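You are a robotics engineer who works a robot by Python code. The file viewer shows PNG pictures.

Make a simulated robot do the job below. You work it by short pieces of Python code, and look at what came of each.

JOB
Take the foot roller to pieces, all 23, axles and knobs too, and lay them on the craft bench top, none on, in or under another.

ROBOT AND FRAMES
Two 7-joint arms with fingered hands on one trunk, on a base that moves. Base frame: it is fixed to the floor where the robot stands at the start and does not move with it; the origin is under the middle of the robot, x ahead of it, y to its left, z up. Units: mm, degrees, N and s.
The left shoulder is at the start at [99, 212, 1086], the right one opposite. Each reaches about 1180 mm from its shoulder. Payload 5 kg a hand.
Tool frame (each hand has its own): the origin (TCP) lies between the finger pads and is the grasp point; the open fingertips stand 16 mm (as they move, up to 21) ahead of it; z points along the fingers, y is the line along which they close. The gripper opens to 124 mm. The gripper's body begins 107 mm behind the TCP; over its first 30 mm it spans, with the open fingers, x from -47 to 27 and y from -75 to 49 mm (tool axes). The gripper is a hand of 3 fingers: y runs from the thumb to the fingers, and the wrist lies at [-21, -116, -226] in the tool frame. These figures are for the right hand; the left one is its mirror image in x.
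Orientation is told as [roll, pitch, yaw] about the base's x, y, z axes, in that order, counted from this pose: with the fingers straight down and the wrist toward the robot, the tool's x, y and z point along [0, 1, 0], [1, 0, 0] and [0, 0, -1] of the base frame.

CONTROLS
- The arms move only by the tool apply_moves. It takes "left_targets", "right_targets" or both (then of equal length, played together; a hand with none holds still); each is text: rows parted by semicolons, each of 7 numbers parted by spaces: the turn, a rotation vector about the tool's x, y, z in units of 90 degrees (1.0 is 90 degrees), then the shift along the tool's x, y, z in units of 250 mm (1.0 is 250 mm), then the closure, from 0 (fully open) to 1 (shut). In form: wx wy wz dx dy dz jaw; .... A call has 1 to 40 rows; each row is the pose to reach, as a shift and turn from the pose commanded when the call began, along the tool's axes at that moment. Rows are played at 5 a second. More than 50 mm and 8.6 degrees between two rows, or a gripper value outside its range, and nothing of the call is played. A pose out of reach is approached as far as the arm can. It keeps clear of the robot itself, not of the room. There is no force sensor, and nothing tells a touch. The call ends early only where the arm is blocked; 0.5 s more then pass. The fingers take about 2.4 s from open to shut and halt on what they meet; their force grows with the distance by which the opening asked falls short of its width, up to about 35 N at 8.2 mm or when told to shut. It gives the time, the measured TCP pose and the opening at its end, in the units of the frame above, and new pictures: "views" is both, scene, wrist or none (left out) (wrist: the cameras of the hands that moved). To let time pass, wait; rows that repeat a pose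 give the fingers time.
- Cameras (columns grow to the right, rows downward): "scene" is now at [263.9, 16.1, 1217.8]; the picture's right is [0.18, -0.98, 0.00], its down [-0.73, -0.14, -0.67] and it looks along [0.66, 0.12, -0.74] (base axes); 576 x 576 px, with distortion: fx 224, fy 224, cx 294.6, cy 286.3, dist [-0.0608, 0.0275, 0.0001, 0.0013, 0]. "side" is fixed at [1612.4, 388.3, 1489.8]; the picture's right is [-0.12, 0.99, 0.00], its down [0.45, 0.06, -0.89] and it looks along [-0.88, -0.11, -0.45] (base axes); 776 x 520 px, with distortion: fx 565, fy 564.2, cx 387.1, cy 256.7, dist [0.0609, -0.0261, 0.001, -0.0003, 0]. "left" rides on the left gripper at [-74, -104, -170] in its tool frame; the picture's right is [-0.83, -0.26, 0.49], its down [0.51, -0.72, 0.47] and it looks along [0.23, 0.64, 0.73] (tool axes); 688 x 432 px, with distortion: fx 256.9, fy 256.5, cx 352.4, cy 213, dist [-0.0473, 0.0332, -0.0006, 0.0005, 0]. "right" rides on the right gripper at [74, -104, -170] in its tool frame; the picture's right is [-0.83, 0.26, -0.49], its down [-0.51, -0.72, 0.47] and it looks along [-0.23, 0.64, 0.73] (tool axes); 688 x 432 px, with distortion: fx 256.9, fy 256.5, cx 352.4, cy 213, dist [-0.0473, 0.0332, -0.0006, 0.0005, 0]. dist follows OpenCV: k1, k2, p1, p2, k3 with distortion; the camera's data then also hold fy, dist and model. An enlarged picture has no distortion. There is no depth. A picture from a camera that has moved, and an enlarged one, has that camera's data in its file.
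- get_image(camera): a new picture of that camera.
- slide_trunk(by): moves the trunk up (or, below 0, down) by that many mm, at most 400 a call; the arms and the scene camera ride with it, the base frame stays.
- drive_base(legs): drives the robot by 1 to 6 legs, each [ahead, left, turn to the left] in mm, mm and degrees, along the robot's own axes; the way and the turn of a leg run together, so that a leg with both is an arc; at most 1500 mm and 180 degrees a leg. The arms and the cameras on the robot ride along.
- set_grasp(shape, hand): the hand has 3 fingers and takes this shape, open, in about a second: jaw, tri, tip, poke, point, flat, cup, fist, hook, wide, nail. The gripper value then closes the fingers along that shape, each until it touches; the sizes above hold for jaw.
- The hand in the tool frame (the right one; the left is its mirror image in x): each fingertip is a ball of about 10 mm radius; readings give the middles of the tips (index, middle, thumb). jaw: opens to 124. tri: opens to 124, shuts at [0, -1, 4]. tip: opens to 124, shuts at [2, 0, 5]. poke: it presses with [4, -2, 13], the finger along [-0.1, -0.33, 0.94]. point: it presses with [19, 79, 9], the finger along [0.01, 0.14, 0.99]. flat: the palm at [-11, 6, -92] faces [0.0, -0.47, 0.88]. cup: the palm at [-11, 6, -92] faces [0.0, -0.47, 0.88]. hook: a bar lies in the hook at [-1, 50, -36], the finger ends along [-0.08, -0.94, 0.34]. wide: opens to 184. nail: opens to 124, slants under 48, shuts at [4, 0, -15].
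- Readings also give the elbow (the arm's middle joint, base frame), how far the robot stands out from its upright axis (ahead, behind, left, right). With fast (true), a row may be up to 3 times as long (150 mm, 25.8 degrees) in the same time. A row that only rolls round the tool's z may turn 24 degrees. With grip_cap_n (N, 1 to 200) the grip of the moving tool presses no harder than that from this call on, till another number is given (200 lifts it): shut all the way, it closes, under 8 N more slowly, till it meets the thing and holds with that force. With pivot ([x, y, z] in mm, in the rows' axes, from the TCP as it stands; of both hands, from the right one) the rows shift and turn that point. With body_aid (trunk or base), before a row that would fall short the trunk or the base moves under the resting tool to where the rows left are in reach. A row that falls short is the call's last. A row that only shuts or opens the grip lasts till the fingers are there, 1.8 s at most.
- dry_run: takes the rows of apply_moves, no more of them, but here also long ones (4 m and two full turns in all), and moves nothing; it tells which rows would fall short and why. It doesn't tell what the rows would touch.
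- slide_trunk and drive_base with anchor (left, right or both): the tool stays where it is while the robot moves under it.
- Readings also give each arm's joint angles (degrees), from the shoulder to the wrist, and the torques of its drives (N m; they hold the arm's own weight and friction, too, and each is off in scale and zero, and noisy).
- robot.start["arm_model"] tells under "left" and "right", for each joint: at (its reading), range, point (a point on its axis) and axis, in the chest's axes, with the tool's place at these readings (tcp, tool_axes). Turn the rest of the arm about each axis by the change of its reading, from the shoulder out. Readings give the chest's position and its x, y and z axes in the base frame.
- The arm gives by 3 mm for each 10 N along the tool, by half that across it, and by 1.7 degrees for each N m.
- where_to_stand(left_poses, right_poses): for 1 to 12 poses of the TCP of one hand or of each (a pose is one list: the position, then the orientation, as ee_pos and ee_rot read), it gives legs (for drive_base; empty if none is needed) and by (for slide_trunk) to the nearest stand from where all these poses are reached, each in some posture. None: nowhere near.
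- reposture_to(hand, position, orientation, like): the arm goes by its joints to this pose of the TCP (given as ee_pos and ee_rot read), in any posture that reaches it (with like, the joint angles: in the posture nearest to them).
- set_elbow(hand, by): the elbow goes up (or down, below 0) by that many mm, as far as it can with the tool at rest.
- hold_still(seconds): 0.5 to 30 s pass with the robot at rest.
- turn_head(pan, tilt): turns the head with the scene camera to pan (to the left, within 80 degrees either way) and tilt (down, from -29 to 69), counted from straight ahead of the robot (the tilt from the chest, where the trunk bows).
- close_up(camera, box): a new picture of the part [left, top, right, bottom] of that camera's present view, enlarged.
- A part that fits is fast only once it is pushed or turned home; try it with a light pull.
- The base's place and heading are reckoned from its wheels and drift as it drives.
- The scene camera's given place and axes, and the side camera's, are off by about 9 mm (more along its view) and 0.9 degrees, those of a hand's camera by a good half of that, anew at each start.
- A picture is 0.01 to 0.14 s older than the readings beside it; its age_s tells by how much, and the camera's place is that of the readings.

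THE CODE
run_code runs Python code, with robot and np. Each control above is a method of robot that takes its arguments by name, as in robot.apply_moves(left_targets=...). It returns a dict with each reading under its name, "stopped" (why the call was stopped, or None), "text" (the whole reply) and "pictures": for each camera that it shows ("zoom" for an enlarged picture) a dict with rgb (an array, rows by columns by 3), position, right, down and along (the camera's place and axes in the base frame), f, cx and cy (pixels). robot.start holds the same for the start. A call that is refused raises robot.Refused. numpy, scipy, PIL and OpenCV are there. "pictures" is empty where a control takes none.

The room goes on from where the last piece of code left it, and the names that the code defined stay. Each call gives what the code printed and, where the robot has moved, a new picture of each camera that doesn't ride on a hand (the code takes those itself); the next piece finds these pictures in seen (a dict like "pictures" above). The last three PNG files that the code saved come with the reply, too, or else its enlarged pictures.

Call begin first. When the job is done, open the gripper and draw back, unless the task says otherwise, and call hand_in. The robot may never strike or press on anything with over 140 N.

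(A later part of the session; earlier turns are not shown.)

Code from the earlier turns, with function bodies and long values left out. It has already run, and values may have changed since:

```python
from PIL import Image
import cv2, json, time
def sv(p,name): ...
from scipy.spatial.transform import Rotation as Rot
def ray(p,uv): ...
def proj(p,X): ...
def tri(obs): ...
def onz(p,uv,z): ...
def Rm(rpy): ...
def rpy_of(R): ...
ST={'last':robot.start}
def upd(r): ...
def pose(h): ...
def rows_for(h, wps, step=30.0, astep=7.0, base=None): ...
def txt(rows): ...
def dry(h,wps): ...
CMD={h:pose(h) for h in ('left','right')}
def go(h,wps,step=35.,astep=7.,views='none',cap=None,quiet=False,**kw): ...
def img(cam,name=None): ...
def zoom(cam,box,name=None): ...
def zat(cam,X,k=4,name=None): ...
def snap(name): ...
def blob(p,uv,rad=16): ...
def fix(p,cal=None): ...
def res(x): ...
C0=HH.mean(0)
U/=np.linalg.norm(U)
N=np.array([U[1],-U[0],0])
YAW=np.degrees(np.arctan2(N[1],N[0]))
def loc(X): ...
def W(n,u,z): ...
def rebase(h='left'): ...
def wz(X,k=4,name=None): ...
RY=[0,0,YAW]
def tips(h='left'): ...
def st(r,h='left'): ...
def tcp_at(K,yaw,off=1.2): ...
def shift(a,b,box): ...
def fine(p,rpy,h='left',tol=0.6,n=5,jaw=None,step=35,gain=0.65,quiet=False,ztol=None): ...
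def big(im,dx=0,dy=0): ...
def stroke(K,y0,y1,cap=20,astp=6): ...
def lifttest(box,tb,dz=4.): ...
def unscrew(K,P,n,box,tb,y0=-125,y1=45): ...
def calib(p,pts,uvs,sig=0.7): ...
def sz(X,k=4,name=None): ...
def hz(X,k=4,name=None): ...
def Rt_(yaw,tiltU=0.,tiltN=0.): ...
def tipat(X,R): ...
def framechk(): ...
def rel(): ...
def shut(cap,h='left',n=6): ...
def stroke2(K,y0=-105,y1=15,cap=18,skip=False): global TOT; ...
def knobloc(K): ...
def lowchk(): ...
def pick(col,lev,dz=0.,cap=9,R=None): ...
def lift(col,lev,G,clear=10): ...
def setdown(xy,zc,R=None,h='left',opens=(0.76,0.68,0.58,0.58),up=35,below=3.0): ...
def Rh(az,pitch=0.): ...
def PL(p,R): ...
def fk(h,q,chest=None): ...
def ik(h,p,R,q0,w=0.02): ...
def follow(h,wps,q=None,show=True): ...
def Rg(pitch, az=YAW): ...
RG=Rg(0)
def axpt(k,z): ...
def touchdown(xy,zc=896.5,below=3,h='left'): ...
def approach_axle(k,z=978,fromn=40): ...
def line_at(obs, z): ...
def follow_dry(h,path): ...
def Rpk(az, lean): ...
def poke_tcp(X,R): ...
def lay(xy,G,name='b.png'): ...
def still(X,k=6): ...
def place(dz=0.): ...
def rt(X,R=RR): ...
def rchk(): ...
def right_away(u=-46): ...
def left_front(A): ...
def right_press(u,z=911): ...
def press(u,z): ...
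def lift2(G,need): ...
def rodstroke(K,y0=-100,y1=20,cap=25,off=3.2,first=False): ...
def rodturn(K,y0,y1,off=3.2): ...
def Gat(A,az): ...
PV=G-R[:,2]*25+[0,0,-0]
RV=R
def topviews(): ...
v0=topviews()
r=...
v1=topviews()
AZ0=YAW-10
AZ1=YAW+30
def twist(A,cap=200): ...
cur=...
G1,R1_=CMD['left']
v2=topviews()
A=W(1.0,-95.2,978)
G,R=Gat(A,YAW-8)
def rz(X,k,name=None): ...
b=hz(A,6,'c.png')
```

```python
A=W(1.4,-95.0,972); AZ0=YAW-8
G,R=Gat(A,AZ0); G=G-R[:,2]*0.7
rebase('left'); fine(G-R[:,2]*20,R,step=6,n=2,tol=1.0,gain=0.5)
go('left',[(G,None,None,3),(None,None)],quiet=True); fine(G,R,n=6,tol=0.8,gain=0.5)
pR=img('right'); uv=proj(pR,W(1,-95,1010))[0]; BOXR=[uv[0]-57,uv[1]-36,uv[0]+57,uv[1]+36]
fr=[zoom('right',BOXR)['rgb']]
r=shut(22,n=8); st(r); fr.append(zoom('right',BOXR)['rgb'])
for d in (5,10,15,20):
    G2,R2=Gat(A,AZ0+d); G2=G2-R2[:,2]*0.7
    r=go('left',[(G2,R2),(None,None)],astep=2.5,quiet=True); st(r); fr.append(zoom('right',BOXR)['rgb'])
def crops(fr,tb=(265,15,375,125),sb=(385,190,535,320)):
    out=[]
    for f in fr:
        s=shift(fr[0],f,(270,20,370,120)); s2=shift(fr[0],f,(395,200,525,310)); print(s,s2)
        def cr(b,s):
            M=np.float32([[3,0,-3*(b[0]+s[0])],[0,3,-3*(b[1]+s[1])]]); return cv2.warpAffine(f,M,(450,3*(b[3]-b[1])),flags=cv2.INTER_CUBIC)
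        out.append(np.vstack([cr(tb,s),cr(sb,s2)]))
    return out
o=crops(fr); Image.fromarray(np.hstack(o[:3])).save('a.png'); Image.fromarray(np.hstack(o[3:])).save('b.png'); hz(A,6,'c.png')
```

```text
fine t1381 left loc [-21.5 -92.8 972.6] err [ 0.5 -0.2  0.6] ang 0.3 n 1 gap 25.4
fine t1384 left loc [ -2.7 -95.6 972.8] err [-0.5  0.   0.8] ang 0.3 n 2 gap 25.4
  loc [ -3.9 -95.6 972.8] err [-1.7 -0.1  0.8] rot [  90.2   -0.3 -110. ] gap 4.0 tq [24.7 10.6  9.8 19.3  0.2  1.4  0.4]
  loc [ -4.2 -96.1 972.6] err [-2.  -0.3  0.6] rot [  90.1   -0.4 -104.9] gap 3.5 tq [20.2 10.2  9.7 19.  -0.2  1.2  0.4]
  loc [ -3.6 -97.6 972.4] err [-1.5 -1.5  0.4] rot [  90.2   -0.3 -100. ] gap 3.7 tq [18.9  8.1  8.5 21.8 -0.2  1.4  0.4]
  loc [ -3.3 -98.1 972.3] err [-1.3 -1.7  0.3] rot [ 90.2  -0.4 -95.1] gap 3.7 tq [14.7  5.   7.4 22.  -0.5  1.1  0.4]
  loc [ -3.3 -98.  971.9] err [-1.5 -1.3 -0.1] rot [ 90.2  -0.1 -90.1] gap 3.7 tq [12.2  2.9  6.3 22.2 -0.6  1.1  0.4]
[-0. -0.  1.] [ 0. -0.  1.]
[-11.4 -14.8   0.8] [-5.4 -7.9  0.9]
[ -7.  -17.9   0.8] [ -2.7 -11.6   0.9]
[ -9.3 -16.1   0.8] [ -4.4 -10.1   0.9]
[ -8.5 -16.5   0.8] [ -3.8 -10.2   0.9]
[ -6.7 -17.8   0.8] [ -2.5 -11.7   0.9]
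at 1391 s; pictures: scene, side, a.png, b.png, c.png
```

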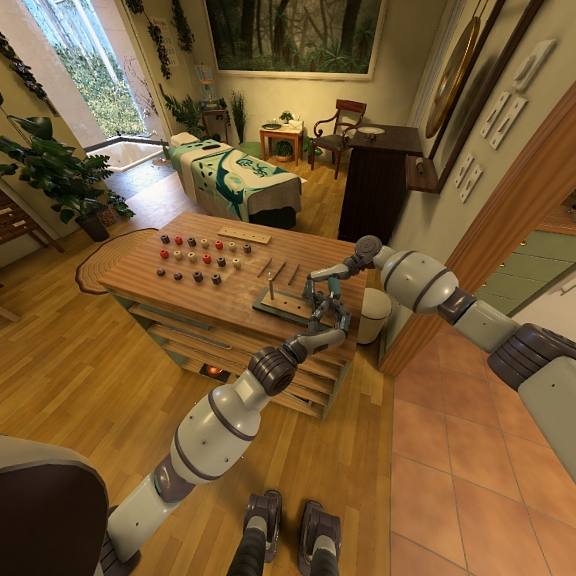

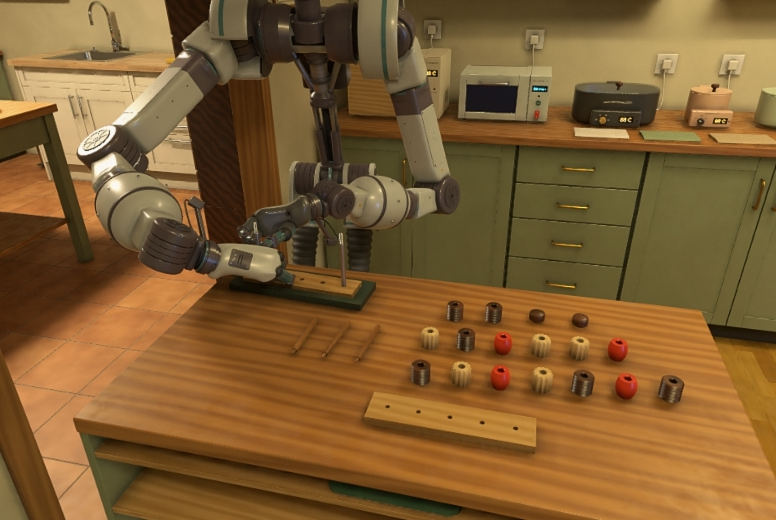

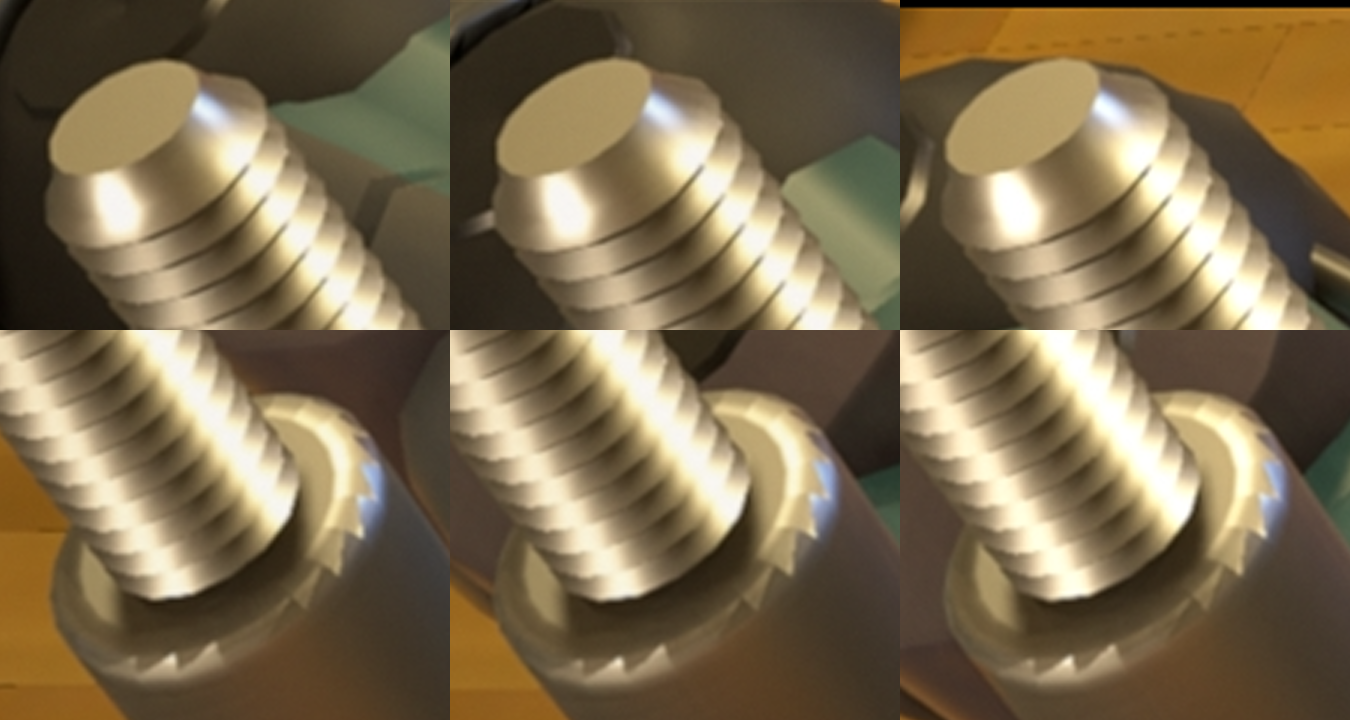

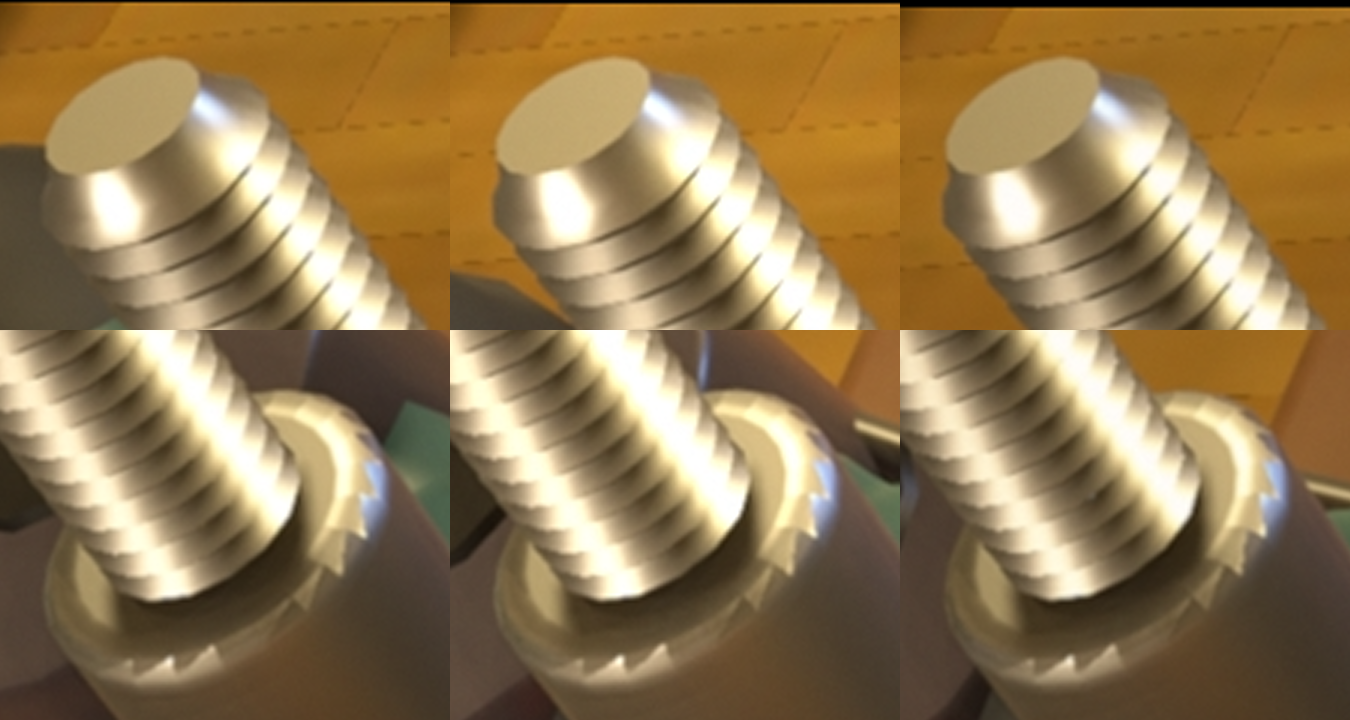

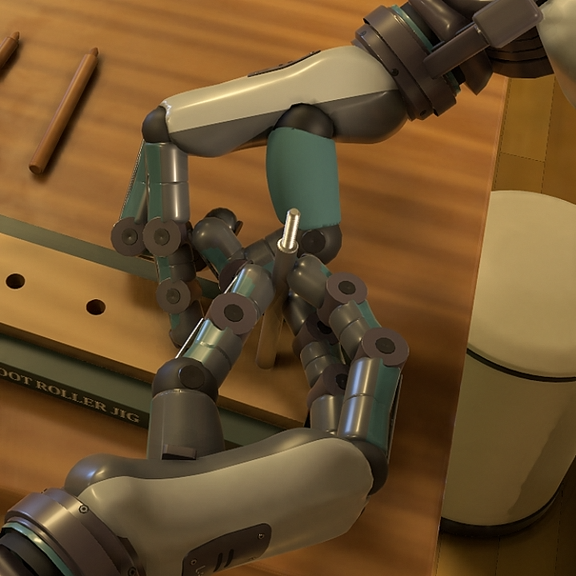

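```python
r=upd(robot.hold_still(seconds=0.5)); st(r,'left'); st(r,'right')
a=sz(W(0,-70,960),3,'a.png')
b=wz(W(1,-95,930),2.0,'b.png')
c=img('side') 
print(type(c))
```

```text
loc [ -3.4 -98.  971.9] err [-1.6 -1.3 -0.1] rot [ 90.2  -0.1 -90.1] gap 3.7 tq [12.3  2.2  6.1 22.5 -0.5  1.1  0.5]
  loc [  3.2 -45.3 914.2] err [-0.8  2.2  5.9] rot [48.4  0.  78.4] gap 0.0 tq [34.8  7.5  8.5  5.5 -1.  -1.1 -0.6]
<class 'dict'>
at 1392 s; pictures: scene, side, a.png, b.png
```

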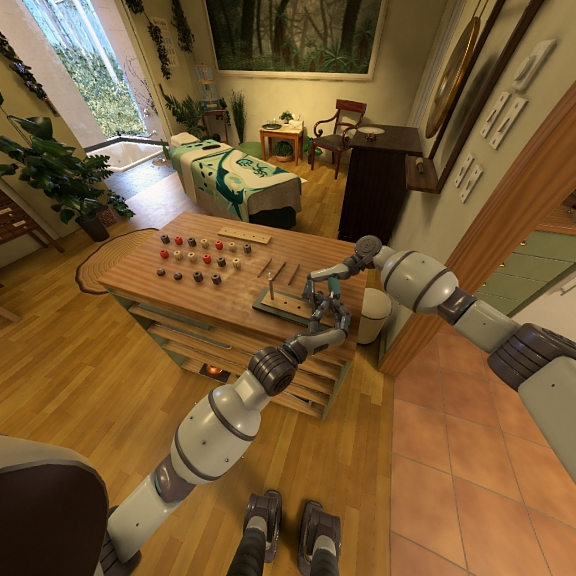

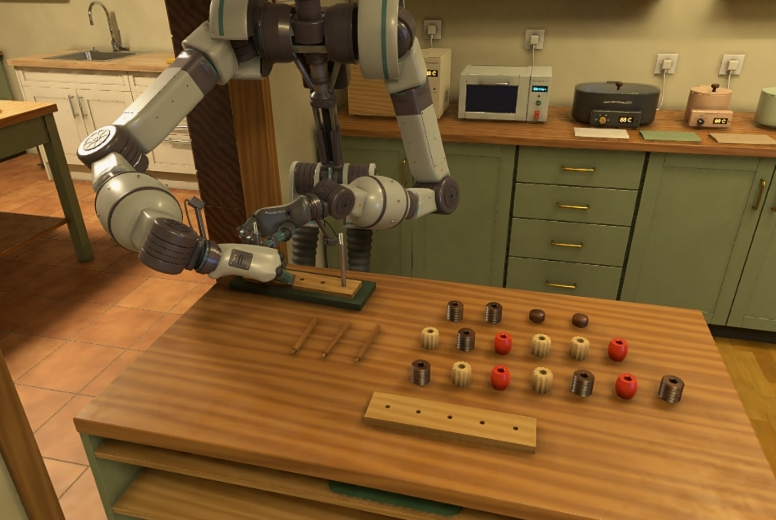

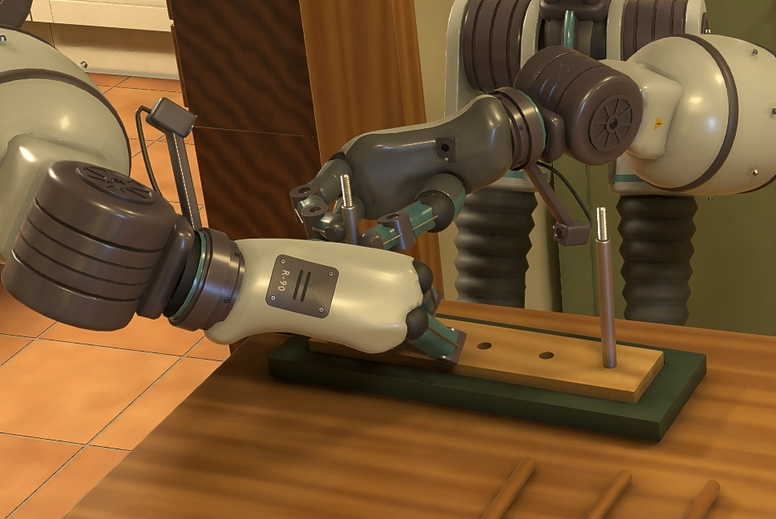

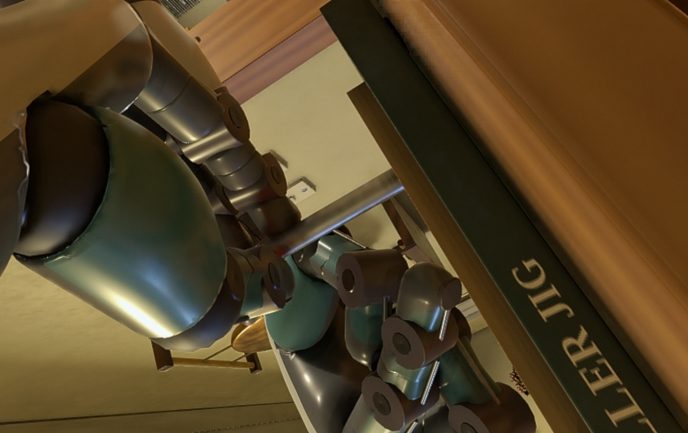

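```python
r=shut(32,n=3); st(r,'left')
p0,R0=CMD['left']; p0=p0.copy()
ref=sz(W(0,-40,960),3)['rgb']
for dz in (2,4,6,8):
    r=go('left',[(p0+[0,0,dz],None,None,2),(None,None),(None,None)],quiet=True)
    print('dz',dz); st(r,'left'); st(r,'right')
cur=sz(W(0,-40,960),3)['rgb']
Image.fromarray(np.vstack([ref,cur])).save('a.png')
b=wz(W(1,-95,915),3.5,'b.png')
```

```text
loc [ -3.4 -97.9 971.9] err [-1.6 -1.2 -0.1] rot [ 90.2  -0.1 -90.1] gap 3.4 tq [12.4  2.6  5.8 22.8 -0.5  1.2  0.4]
dz 2
  loc [ -3.4 -97.8 972.1] err [-1.6 -1.1 -1.9] rot [ 90.   -0.2 -89.7] gap 3.4 tq [15.4  3.5  6.7 24.6 -0.6  1.5  0.3]
  loc [  3.2 -45.3 914.2] err [-0.8  2.2  5.9] rot [48.4  0.  78.4] gap 0.0 tq [34.4  7.7  8.8  5.5 -0.9 -0.9 -0.6]
dz 4
  loc [ -3.3 -97.8 972.4] err [-1.5 -1.1 -3.6] rot [ 89.8  -0.1 -89.9] gap 3.7 tq [18.2  1.8  6.4 30.1 -0.9  2.6  0.1]
  loc [  3.3 -45.5 914.3] err [-0.6  2.   6. ] rot [48.4  0.  78.4] gap 0.0 tq [34.9  7.5  8.7  5.1 -1.1 -0.8 -0.6]
dz 6
  loc [ -3.2 -97.4 972.4] err [-1.4 -0.7 -5.6] rot [ 89.5   0.  -89.8] gap 3.7 tq [21.   0.4  6.7 33.9 -0.9  3.2  0. ]
  loc [  3.3 -45.2 914.5] err [-0.6  2.3  6.2] rot [48.4  0.  78.4] gap 0.0 tq [34.8  7.5  8.6  5.1 -1.3 -0.8 -0.7]
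dz 8
  loc [ -4.4 -98.  973.9] err [-2.6 -1.3 -6.1] rot [ 89.4   0.1 -89.8] gap 3.7 tq [21.7  0.   6.9 36.1 -1.1  3.8 -0.1]
  loc [  2.7 -45.8 914.8] err [-1.3  1.7  6.5] rot [48.4  0.  78.4] gap 0.0 tq [34.   7.6  8.   4.5 -1.7 -1.  -0.8]
at 1395 s; pictures: scene, side, a.png, b.png
```

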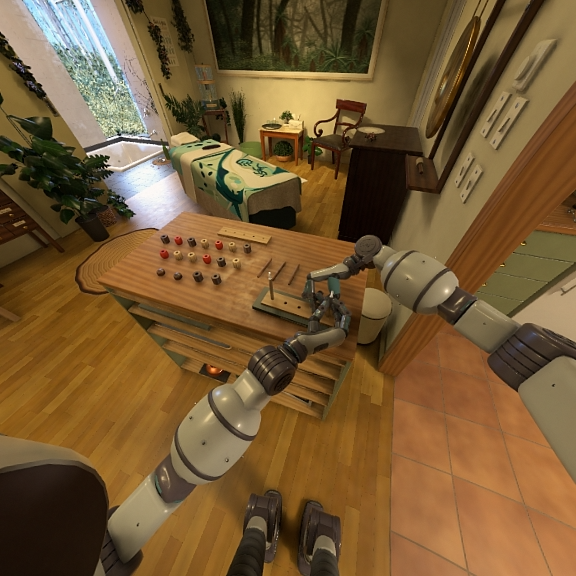

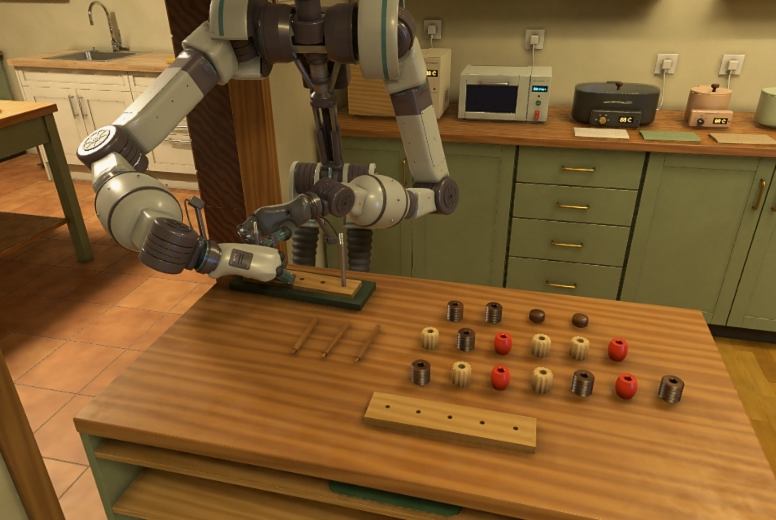

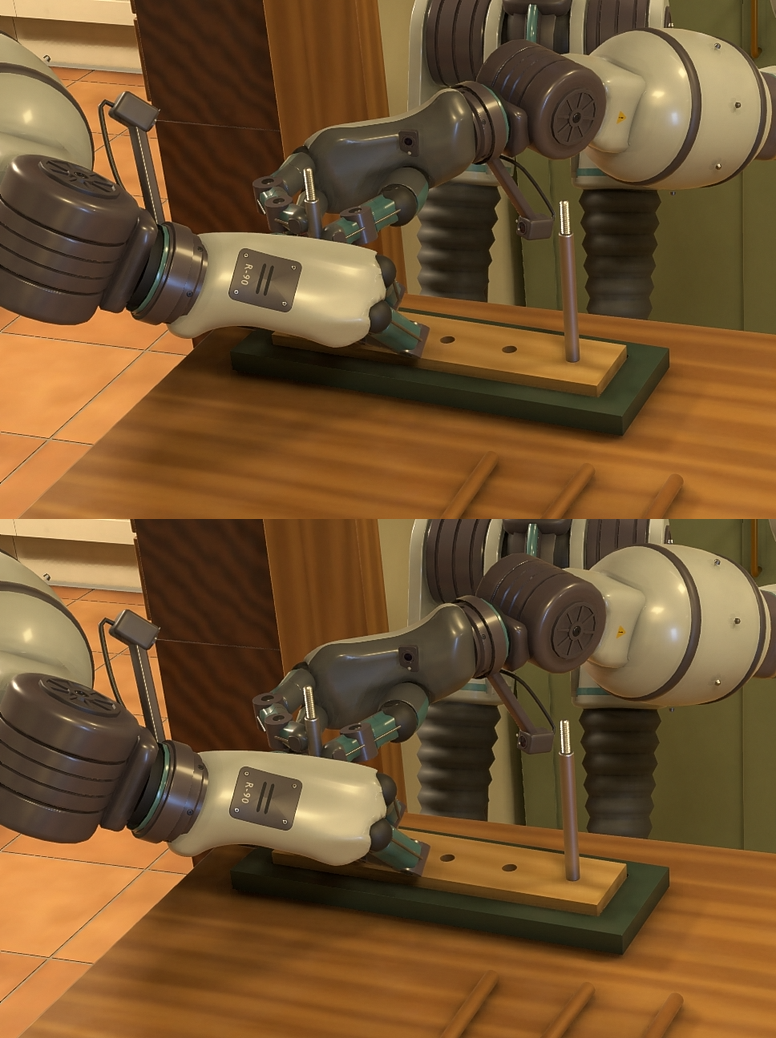

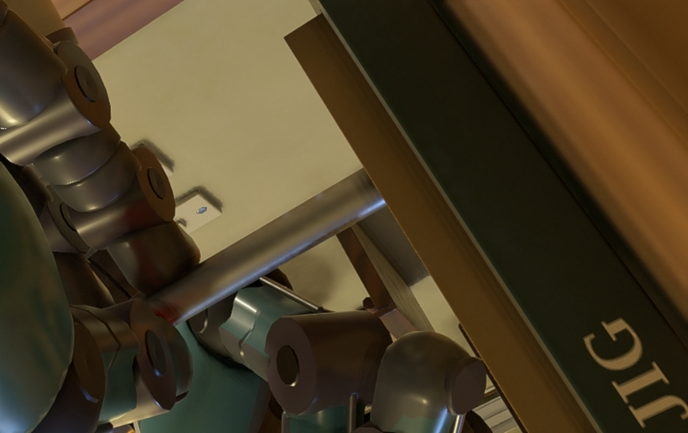

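```python
r=go('left',[(p0,None,None,2),(None,None),(None,None)],quiet=True); st(r,'left')
r=go('left',[(None,None,0.8)]*4,quiet=True); st(r,'left')
p,R=CMD['left']
r=go('left',[(p-R[:,2]*32,None,None,8)],quiet=True); st(r,'left')
p,R=CMD['left']
r=go('left',[(p+[0,0,60],None,None,15),(np.array([p[0],p[1],1100]),Rg(20,YAW+6),None,20)],quiet=True); st(r,'left')
print(r['left_elbow'])
right_away(-47)
print(lowchk()[:2])
```

```text
loc [ -4.6 -98.4 970.6] err [-2.8 -1.7 -1.4] rot [ 90.   -0.2 -89.8] gap 3.8 tq [12.6  2.4  5.9 22.5 -0.5  1.2  0.5]
  loc [ -2.1 -94.3 970.8] err [-0.3  2.5 -1.2] rot [ 90.   -0.2 -89.7] gap 26.0 tq [12.8  1.4  2.9 26.3  0.6  1.4  0.5]
  loc [ -32.2 -103.5  971.1] err [ 1.  -0.1 -0.9] rot [ 90.1  -0.2 -89.7] gap 26.0 tq [ 9.7  1.   2.1 26.1  0.6  1.5  0.5]
  loc [ -33.2 -103.4 1100.7] err [-0.1 -0.1  0.7] rot [ 70.2  -0.1 -95.4] gap 26.0 tq [18.8  0.2  2.7 18.7  0.5  1.3  0.6]
[105.7, 296.5, 870.7]
right elbow [77.6, -502.0, 958.1]
(array([-1.3,  0.9,  0.8]), array([-0.9,  1. ,  1. ]))
at 1412 s; pictures: scene, side, 1442_zoom.png
```

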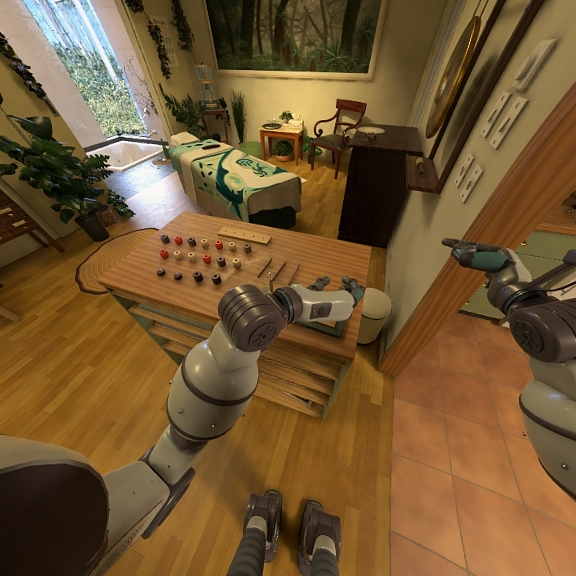

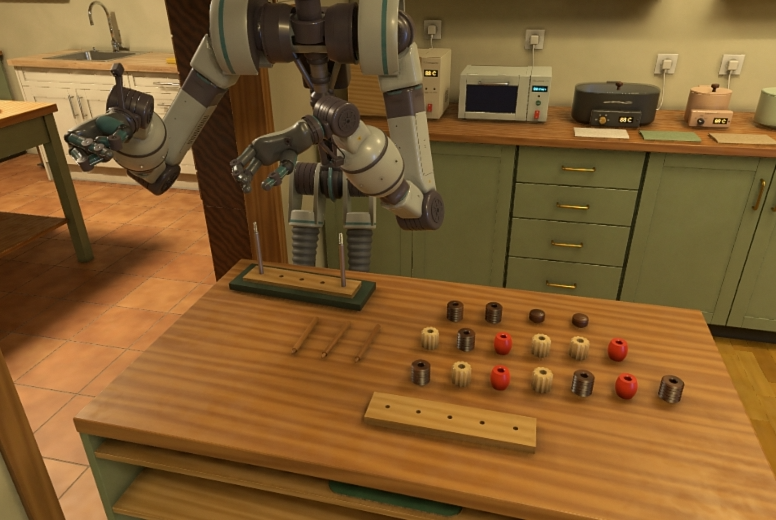

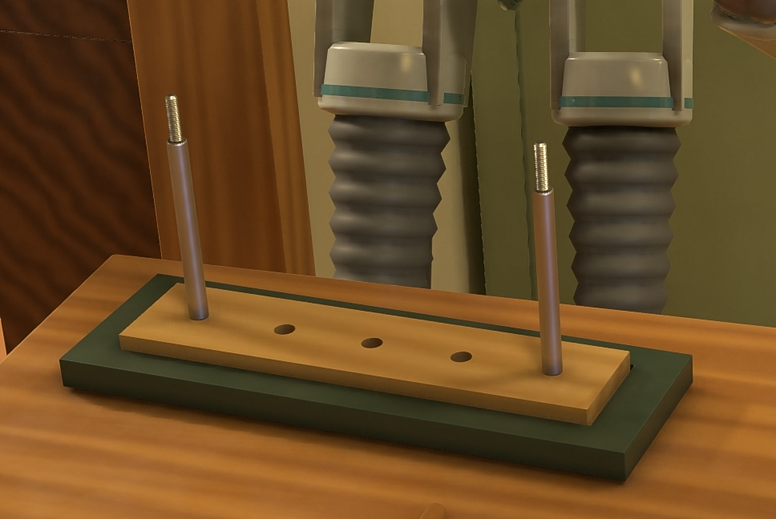

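```python
wps=[(W(0,-40,1115),Rg(45),None,25),(W(30,40,1115),Rg(90),None,25)]
r=go('left',wps,astep=6); print(r['left_elbow'], r['left_joint angles'] if 'left_joint angles' in r else [k for k in r if 'left' in k])
r=go('left',[(W(0,1,1100),RY,0.3,25)],astep=6); print(r['left_elbow'])
print(tips('left'))
a=img('left'); Image.fromarray(a['rgb']).save('a.png')
```

```text
t1415 left pos [ 632.9  111.2 1113.8] err [ 0.5  1.1 -1.2] rot [   0.    -0.1 -101.7] gap 25.9
[382.6, 451.4, 1103.9] [67.7, 32.4, -33.3, 101.1, 91.2, -101.3, -46.1]
t1418 left pos [ 595.1   80.7 1097.1] err [ 0.   2.6 -2.9] rot [  90.    -0.3 -101.4] gap 85.5
[90.3, 524.9, 979.1]
[[  11.2   -2.2 1043.8]
 [ -12.3   -1.7 1043.9]
 [   0.2    0.4 1151.3]]
at 1418 s; pictures: scene, side, a.png
```

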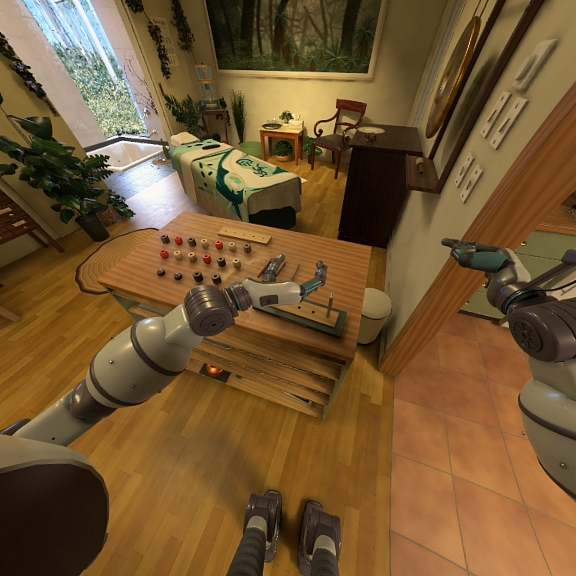

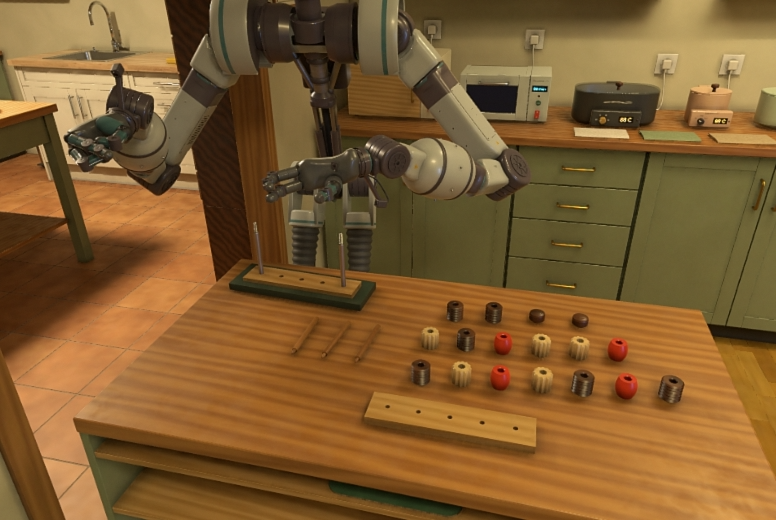

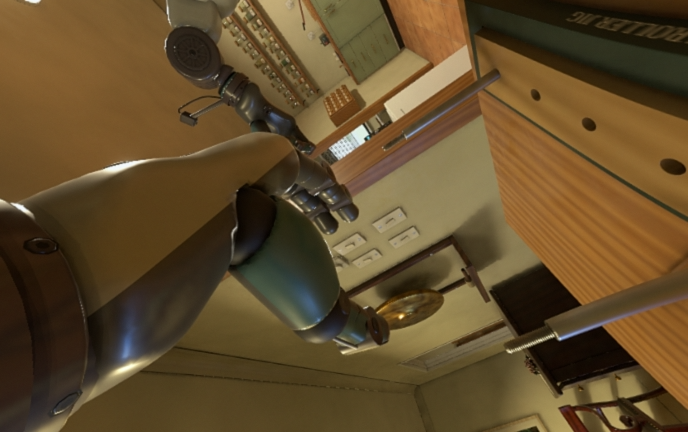

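```python
print('RY',RY,'YAW',YAW,'N',N,'U',U,'C0',C0)
print(pose('left'), CMD['left'])
print(ST['last']['text'])
```

```text
RY [0, 0, np.float64(-11.826657478822836)] YAW -11.826657478822836 N [ 1.  -0.2  0. ] U [0.2 1.  0. ] C0 [ 594.9   77.1 1018.2]
(array([ 595.1,   80.7, 1097.1]), array([[-1. , -0. , -0.2],
       [ 0.2, -0. , -1. ],
       [ 0. , -1. ,  0. ]])) (array([ 595.1,   78.1, 1100. ]), array([[ 0. , -0.2,  1. ],
       [ 0. , -1. , -0.2],
       [ 1. ,  0. ,  0. ]]))
time: 1418.4
left_ee_pos: [595.1, 80.7, 1097.1]
left_ee_rot: [90.0, -0.3, -101.4]
left_finger_gap: 85.5
left_shape: tri
left_fingertips: [[-11.7, 53.3, 5.4], [11.8, 53.2, 4.7], [-0.7, -54.2, 3.6]]
left_joint angles: [19.0, 42.7, -22.3, 134.6, 49.1, -21.5, -94.3]
left_joint torques: [20.84, 11.87, 7.6, 19.81, 0.7, 1.45, 0.53]
left_elbow: [90.3, 524.9, 979.1]
right_ee_pos: [640.5, -259.3, 1179.6]
right_ee_rot: [81.6, 12.5, -45.7]
right_finger_gap: 0.0
right_shape: poke
right_fingertips: [[4.4, 1.3, 3.6], [-13.7, -3.7, -56.7], [7.5, -4.6, -50.3]]
right_joint angles: [16.9, 36.9, 3.9, 137.2, 24.0, -56.9, 115.8]
right_joint torques: [16.44, 17.51, 8.36, 11.35, -0.53, 1.47, -0.07]
right_elbow: [82.5, -501.4, 959.1]
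left joints allow a turn about the tool's z of: [150.0, -190.0]
trunk travel left (down, up): [-522.0, 42.0]
robot x, y, heading: [1.0, 0.4, -0.1]
stands out: [660.0, 260.0, 618.0, 593.0]
chest position: [16.9, -0.3, 1343.1]
chest axes: [[0.962, 0.0, -0.2731], [0.0, 1.0, -0.0001], [0.2731, 0.0001, 0.962]]
head pan, tilt: [10.5, 48.0]
at 1418 s; pictures: none, as the robot has not moved
```

```python
R0=np.array([[0,1,0],[1,0,0],[0,0,-1.]]).T
for h in ('left','right'):
    p_,R_=pose(h); print(h,p_-CMD[h][0],np.degrees(Rot.from_matrix(R_.T@CMD[h][1]).magnitude()))
print(np.degrees(Rot.from_matrix(Rg(90).T@Rm([0,0,YAW-90])).magnitude()))
r=go('left',[(W(10,20,1115),Rg(45),None,25),(W(30,40,1115),Rg(90),None,25)],astep=6); print(r['left_elbow'])
r=go('left',[(W(0,1,1100),RY,0.3,25)],astep=6); print(r['left_elbow'],r['left_joint angles'])
print(tips('left'))
a=img('left'); Image.fromarray(a['rgb']).save('a.png')
```

```text
left [ 0.   2.6 -2.9] 0.39264273986115455
right [ 0.5  0.7 -0.4] 0.11869135946537519
5.881223575924003e-15
t1422 left pos [ 633.7  111.7 1113.2] err [ 1.3  1.6 -1.8] rot [   0.    -0.1 -101.7] gap 85.5
[381.0, 457.2, 1110.5]
t1426 left pos [ 593.8   80.2 1098. ] err [-1.3  2.1 -2. ] rot [ -0.1   0.1 -11.5] gap 85.5
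[345.5, 451.7, 1061.1] [60.2, 32.8, -38.6, 129.6, 37.2, -105.3, 45.5]
[[  51.7   -8.6 1092.5]
 [  51.4   14.9 1093.2]
 [ -55.9    1.8 1094.5]]
at 1426 s; pictures: scene, side, a.png
```

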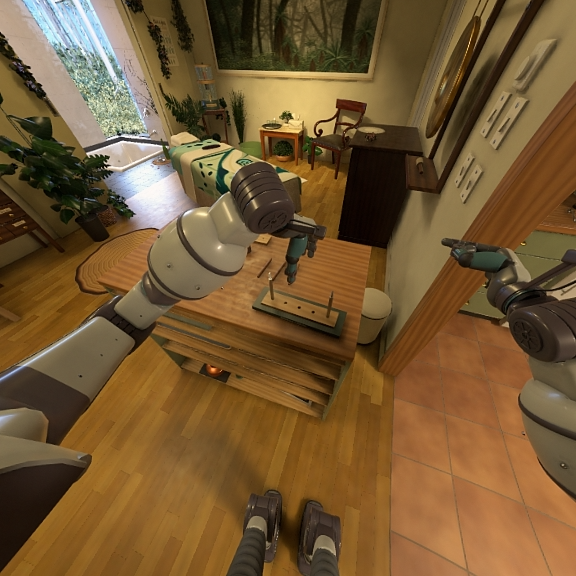

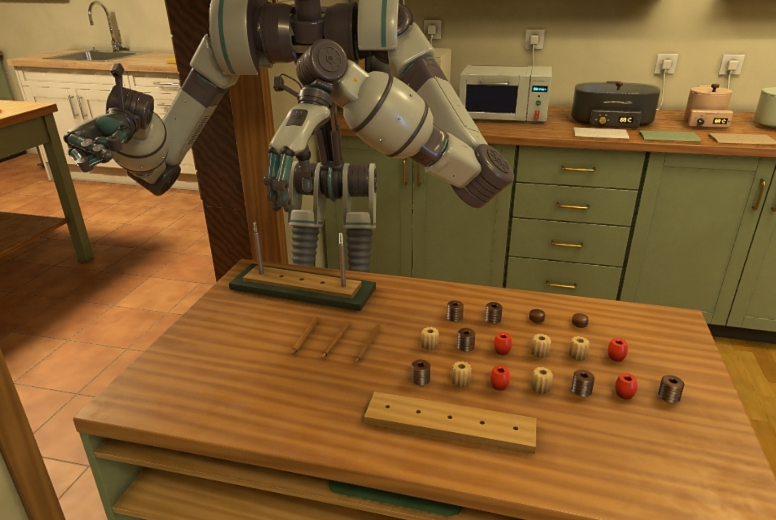

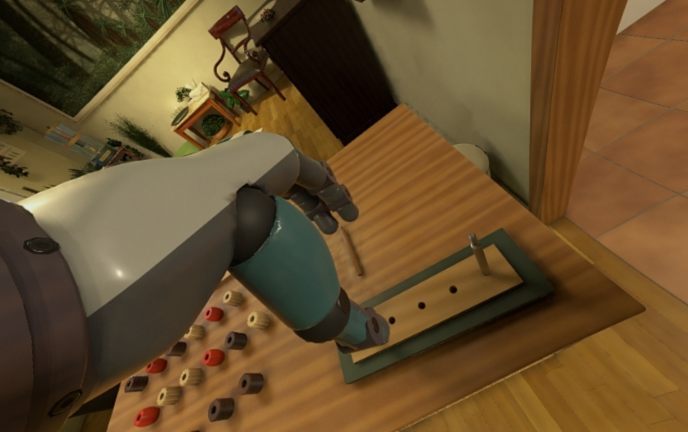

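```python
r=go('left',[(W(0,1,1000),None,None,25),(W(0,1,935),None,None,15),(None,None)]); print(r['left_elbow'],r['left_joint angles'])
r=fine(W(0,1,925),RY,tol=0.8,n=3)
print(tips('left'))
a=sz(W(0,0,930),4,'a.png'); b=wz(W(0,0,907),2,'b.png')
```

```text
t1429 left pos [594.6  79.6 933.3] err [-0.5  1.5 -1.7] rot [ -0.1   0.1 -11.5] gap 85.5
[262.7, 473.1, 1005.9] [46.4, 36.1, -44.9, 124.7, 24.3, -87.7, 44.4]
fine t1430 left loc [ -0.5   1.  924.8] err [-0.5  0.1 -0.2] ang 0.4 n 1 gap 85.5
[[ 52.9 -10.4 919.3]
 [ 52.6  13.1 920. ]
 [-54.7  -0.  921.3]]
at 1430 s; pictures: scene, side, a.png, b.png
```

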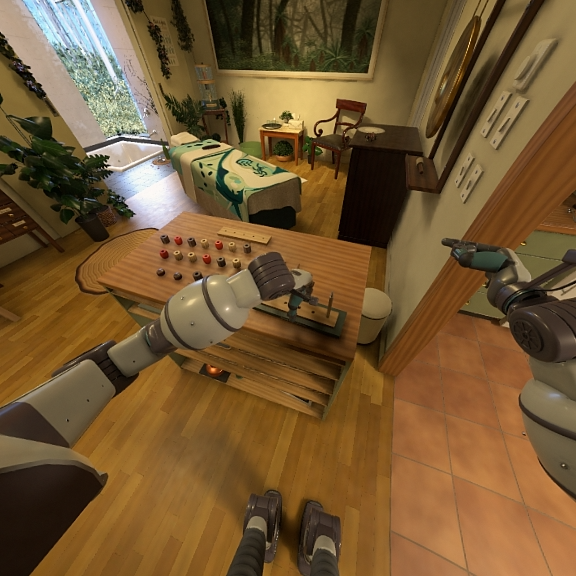

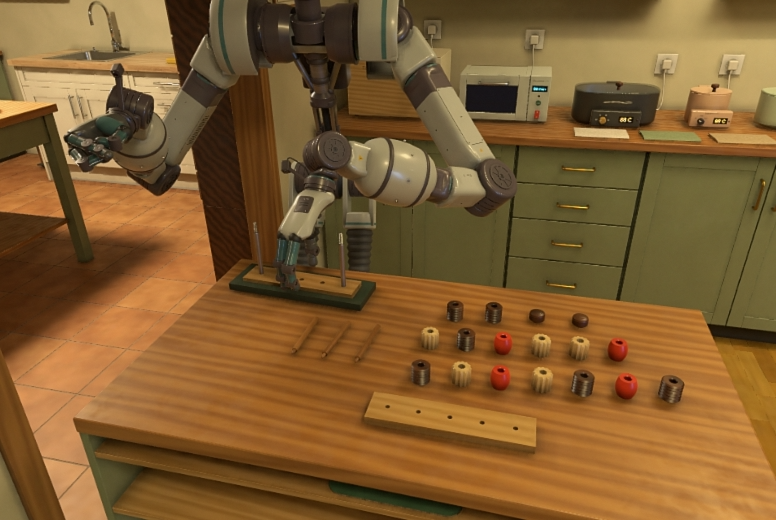

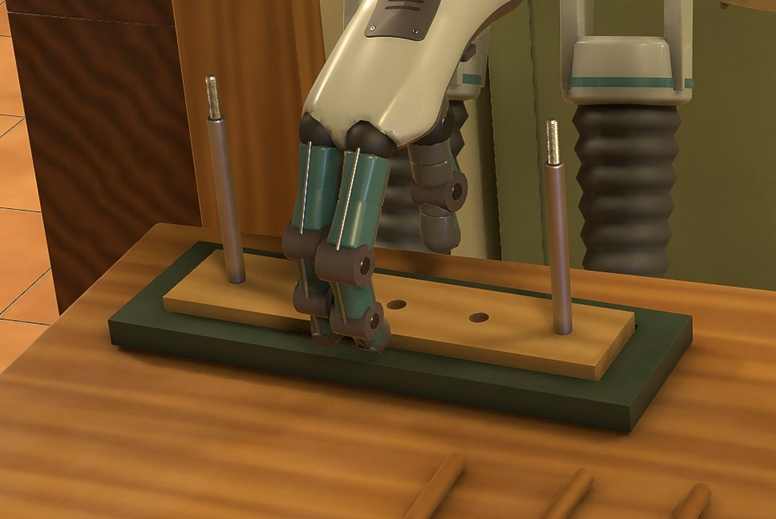

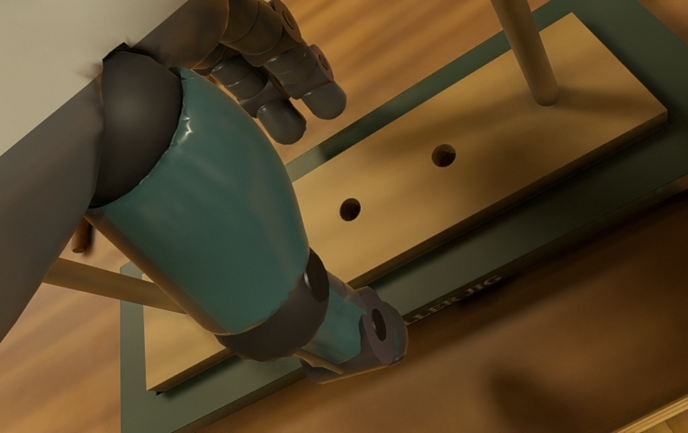

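```python
r=go('left',[(None,None,0.42)]*3,quiet=True); print(r['left_finger_gap'],tips('left'))
for z in (918,915,913.5,912,910.5):
    r=go('left',[(W(0,1,z),None,None,2),(None,None)],quiet=True); st(r)
    if pose('left')[0][2]-z>1.2: break
print(tips('left'))
a=sz(W(0,0,915),6,'a.png')
```

```text
71.6 [[ 45.3 -10.5 919.1]
 [ 44.6  13.1 919.5]
 [-46.5   0.8 921.3]]
  loc [ -0.8  -1.3 916.1] err [-0.8 -2.3 -1.9] rot [ -0.1   0.1 -11.5] gap 71.9 tq [34.4  6.8  9.7 17.8 -0.8  0.8  0.6]
  loc [ -0.7   1.1 914.3] err [-0.7  0.1 -0.7] rot [ -0.1   0.1 -11.5] gap 71.9 tq [34.5  6.5  9.5 18.2 -0.8  0.8  0.6]
  loc [ -0.6  -0.  912.7] err [-0.6 -1.  -0.8] rot [ -0.1   0.  -11.5] gap 72.1 tq [32.   7.   8.3 17.1 -0.3  0.6  0.6]
  loc [ -0.7  -0.2 912.5] err [-0.7 -1.2  0.5] rot [ -0.1  -0.2 -11.7] gap 72.1 tq [30.1  7.6  7.8 15.5 -0.2  0.3  0.6]
  loc [ -0.8  -0.2 914. ] err [-0.8 -1.2  3.5] rot [  0.1  -0.6 -11.7] gap 71.7 tq [27.1  7.9  6.7 13.1  0.6  0.   0.6]
[[ 45.  -11.8 908.9]
 [ 44.8  12.6 909.9]
 [-47.3  -0.5 909.7]]
at 1434 s; pictures: scene, side, a.png
```

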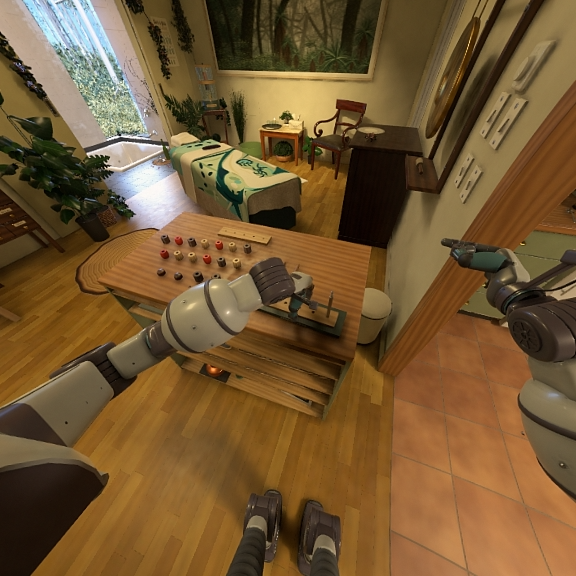

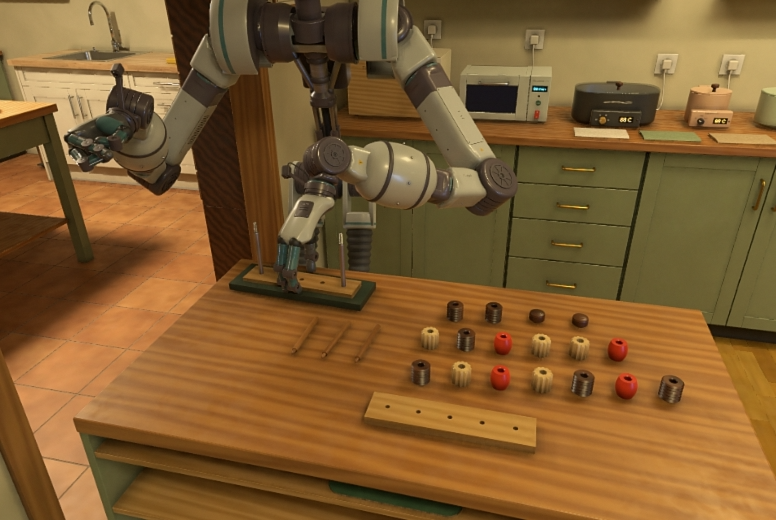

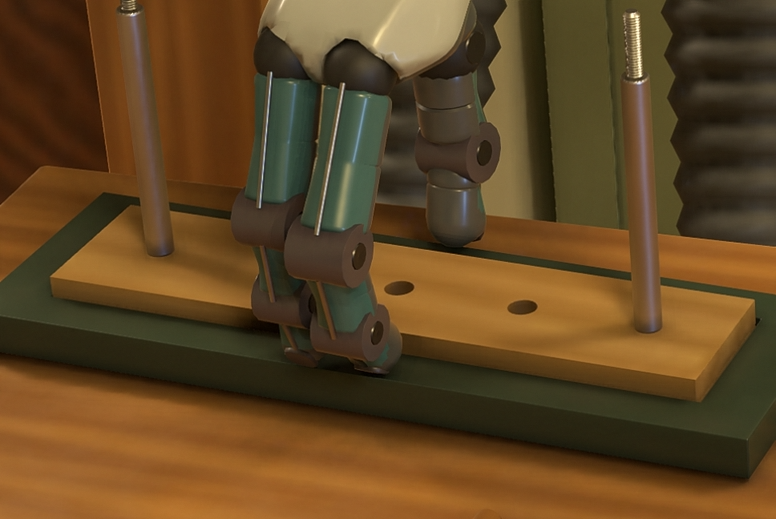

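```python
r=go('left',[(W(0,1,914),None,None,2),(None,None)],quiet=True); st(r)
r=shut(18,n=6); st(r); print(tips('left'))
r=go('left',[(W(0,1,928),None,None,3),(None,None)],quiet=True); st(r); print(tips('left'))
a=sz(W(0,0,930),4.5,'a.png'); b=wz(W(0,-30,907),2,'b.png')
```

```text
loc [ -1.2   0.3 915.2] err [-1.2 -0.7  1.2] rot [ -0.2  -0.1 -11.6] gap 71.8 tq [33.2  6.1  8.7 16.3 -0.2  0.7  0.6]
  loc [ -0.2  -0.2 913.3] err [-0.2 -1.2 -0.7] rot [ -0.1   0.  -11.7] gap 52.3 tq [31.8  7.2  8.3 17.   0.1  0.3  0.5]
[[ 37.4 -12.8 908.7]
 [ 35.6  12.2 908.6]
 [-35.7   0.3 910.1]]
  loc [ -1.6   1.4 926.4] err [-1.6  0.4 -1.6] rot [ -0.1   0.1 -11.7] gap 29.7 tq [35.1  6.2  9.2 17.2 -0.8  0.8  0.6]
[[ 23.4 -11.2 920.3]
 [ 22.9  13.5 921.1]
 [-25.6  -0.1 922.3]]
at 1439 s; pictures: scene, side, a.png, b.png
```

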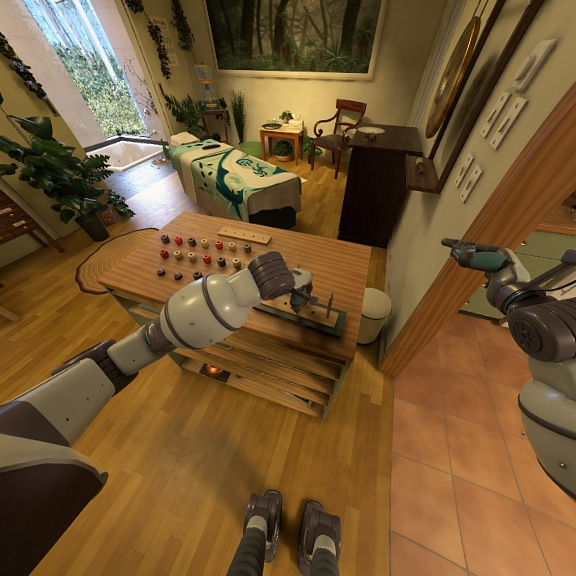

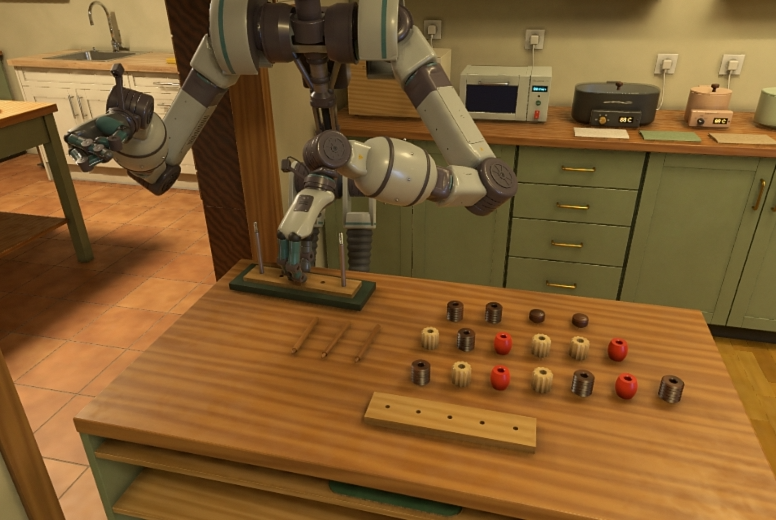

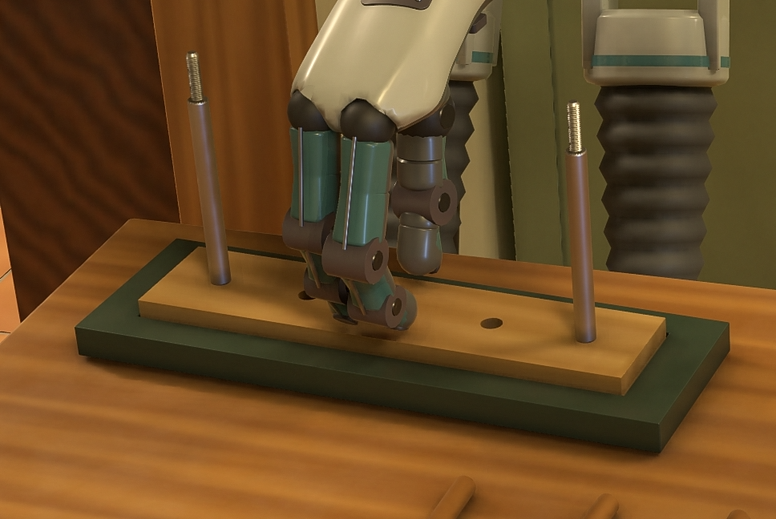

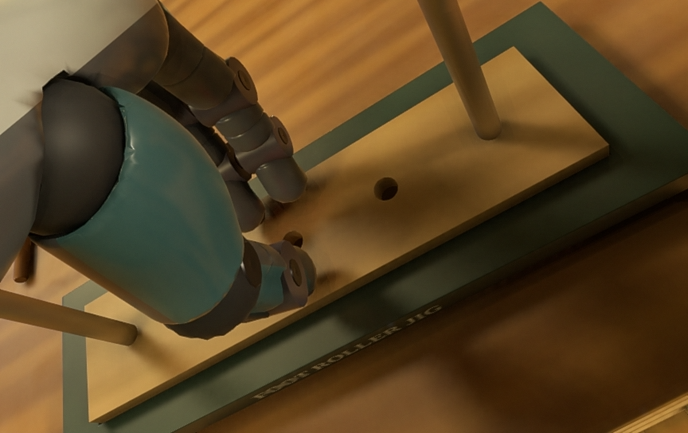

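```python
r=go('left',[(None,None,0.7),(W(0,1,1000),None,None,20),(W(0,20,1090),None,None,25)])
print(lowchk()[:2])
for h in ('left','right'):
    print(h,[ (np.round(j['range'])).tolist() for j in robot.start['arm_model'][h]['joints']] if 'joints' in robot.start['arm_model'][h] else robot.start['arm_model'][h].keys())
DEST=np.array([930,60,0.])
RL=Rm([0,0,YAW-45]); RRt=Rm([0,0,YAW+45])
dl=DEST-W(0,1,0)
print(dry('left',[(W(-1,97,1090),RL),(W(-1,97,990),),(W(-1,97,1050),),(W(-1,97,1050)+dl,),(W(-1,97,970)+dl,)] if False else [(W(-1,97,1090),RL),(W(-1,97,990),None),(W(-1,97,1050),None),(W(-1,97,1050)+dl,None),(W(-1,97,970)+dl,None)]))
print(dry('right',[(W(1,-95,1100),RRt),(W(1,-95,990),None),(W(1,-95,1050),None),(W(1,-95,1050)+dl,None),(W(1,-95,970)+dl,None)]))
```

```text
t1443 left pos [ 596.9   95.6 1090.4] err [-2.1 -1.1  0.4] rot [ -0.1   0.  -11.7] gap 34.4
(array([-0. , -0.2,  0.8]), array([-0.1, -0.1,  1. ]))
left dict_keys(['at', 'range', 'point', 'axis', 'slides', 'tcp', 'tool_axes'])
right dict_keys(['at', 'range', 'point', 'axis', 'slides', 'tcp', 'tool_axes'])
every row is in reach
left fingertips at the last pose, as now bent (base frame): [[955.0, 124.0, 964.0], [975.0, 137.0, 964.0], [933.0, 180.0, 965.0]]
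every row is in reach
right fingertips at the last pose, as now bent (base frame): [[909.0, -31.0, 966.0], [914.0, -48.0, 1027.0], [902.0, -31.0, 1020.0]]
at 1443 s; pictures: scene, side, 1478_zoom.png
```

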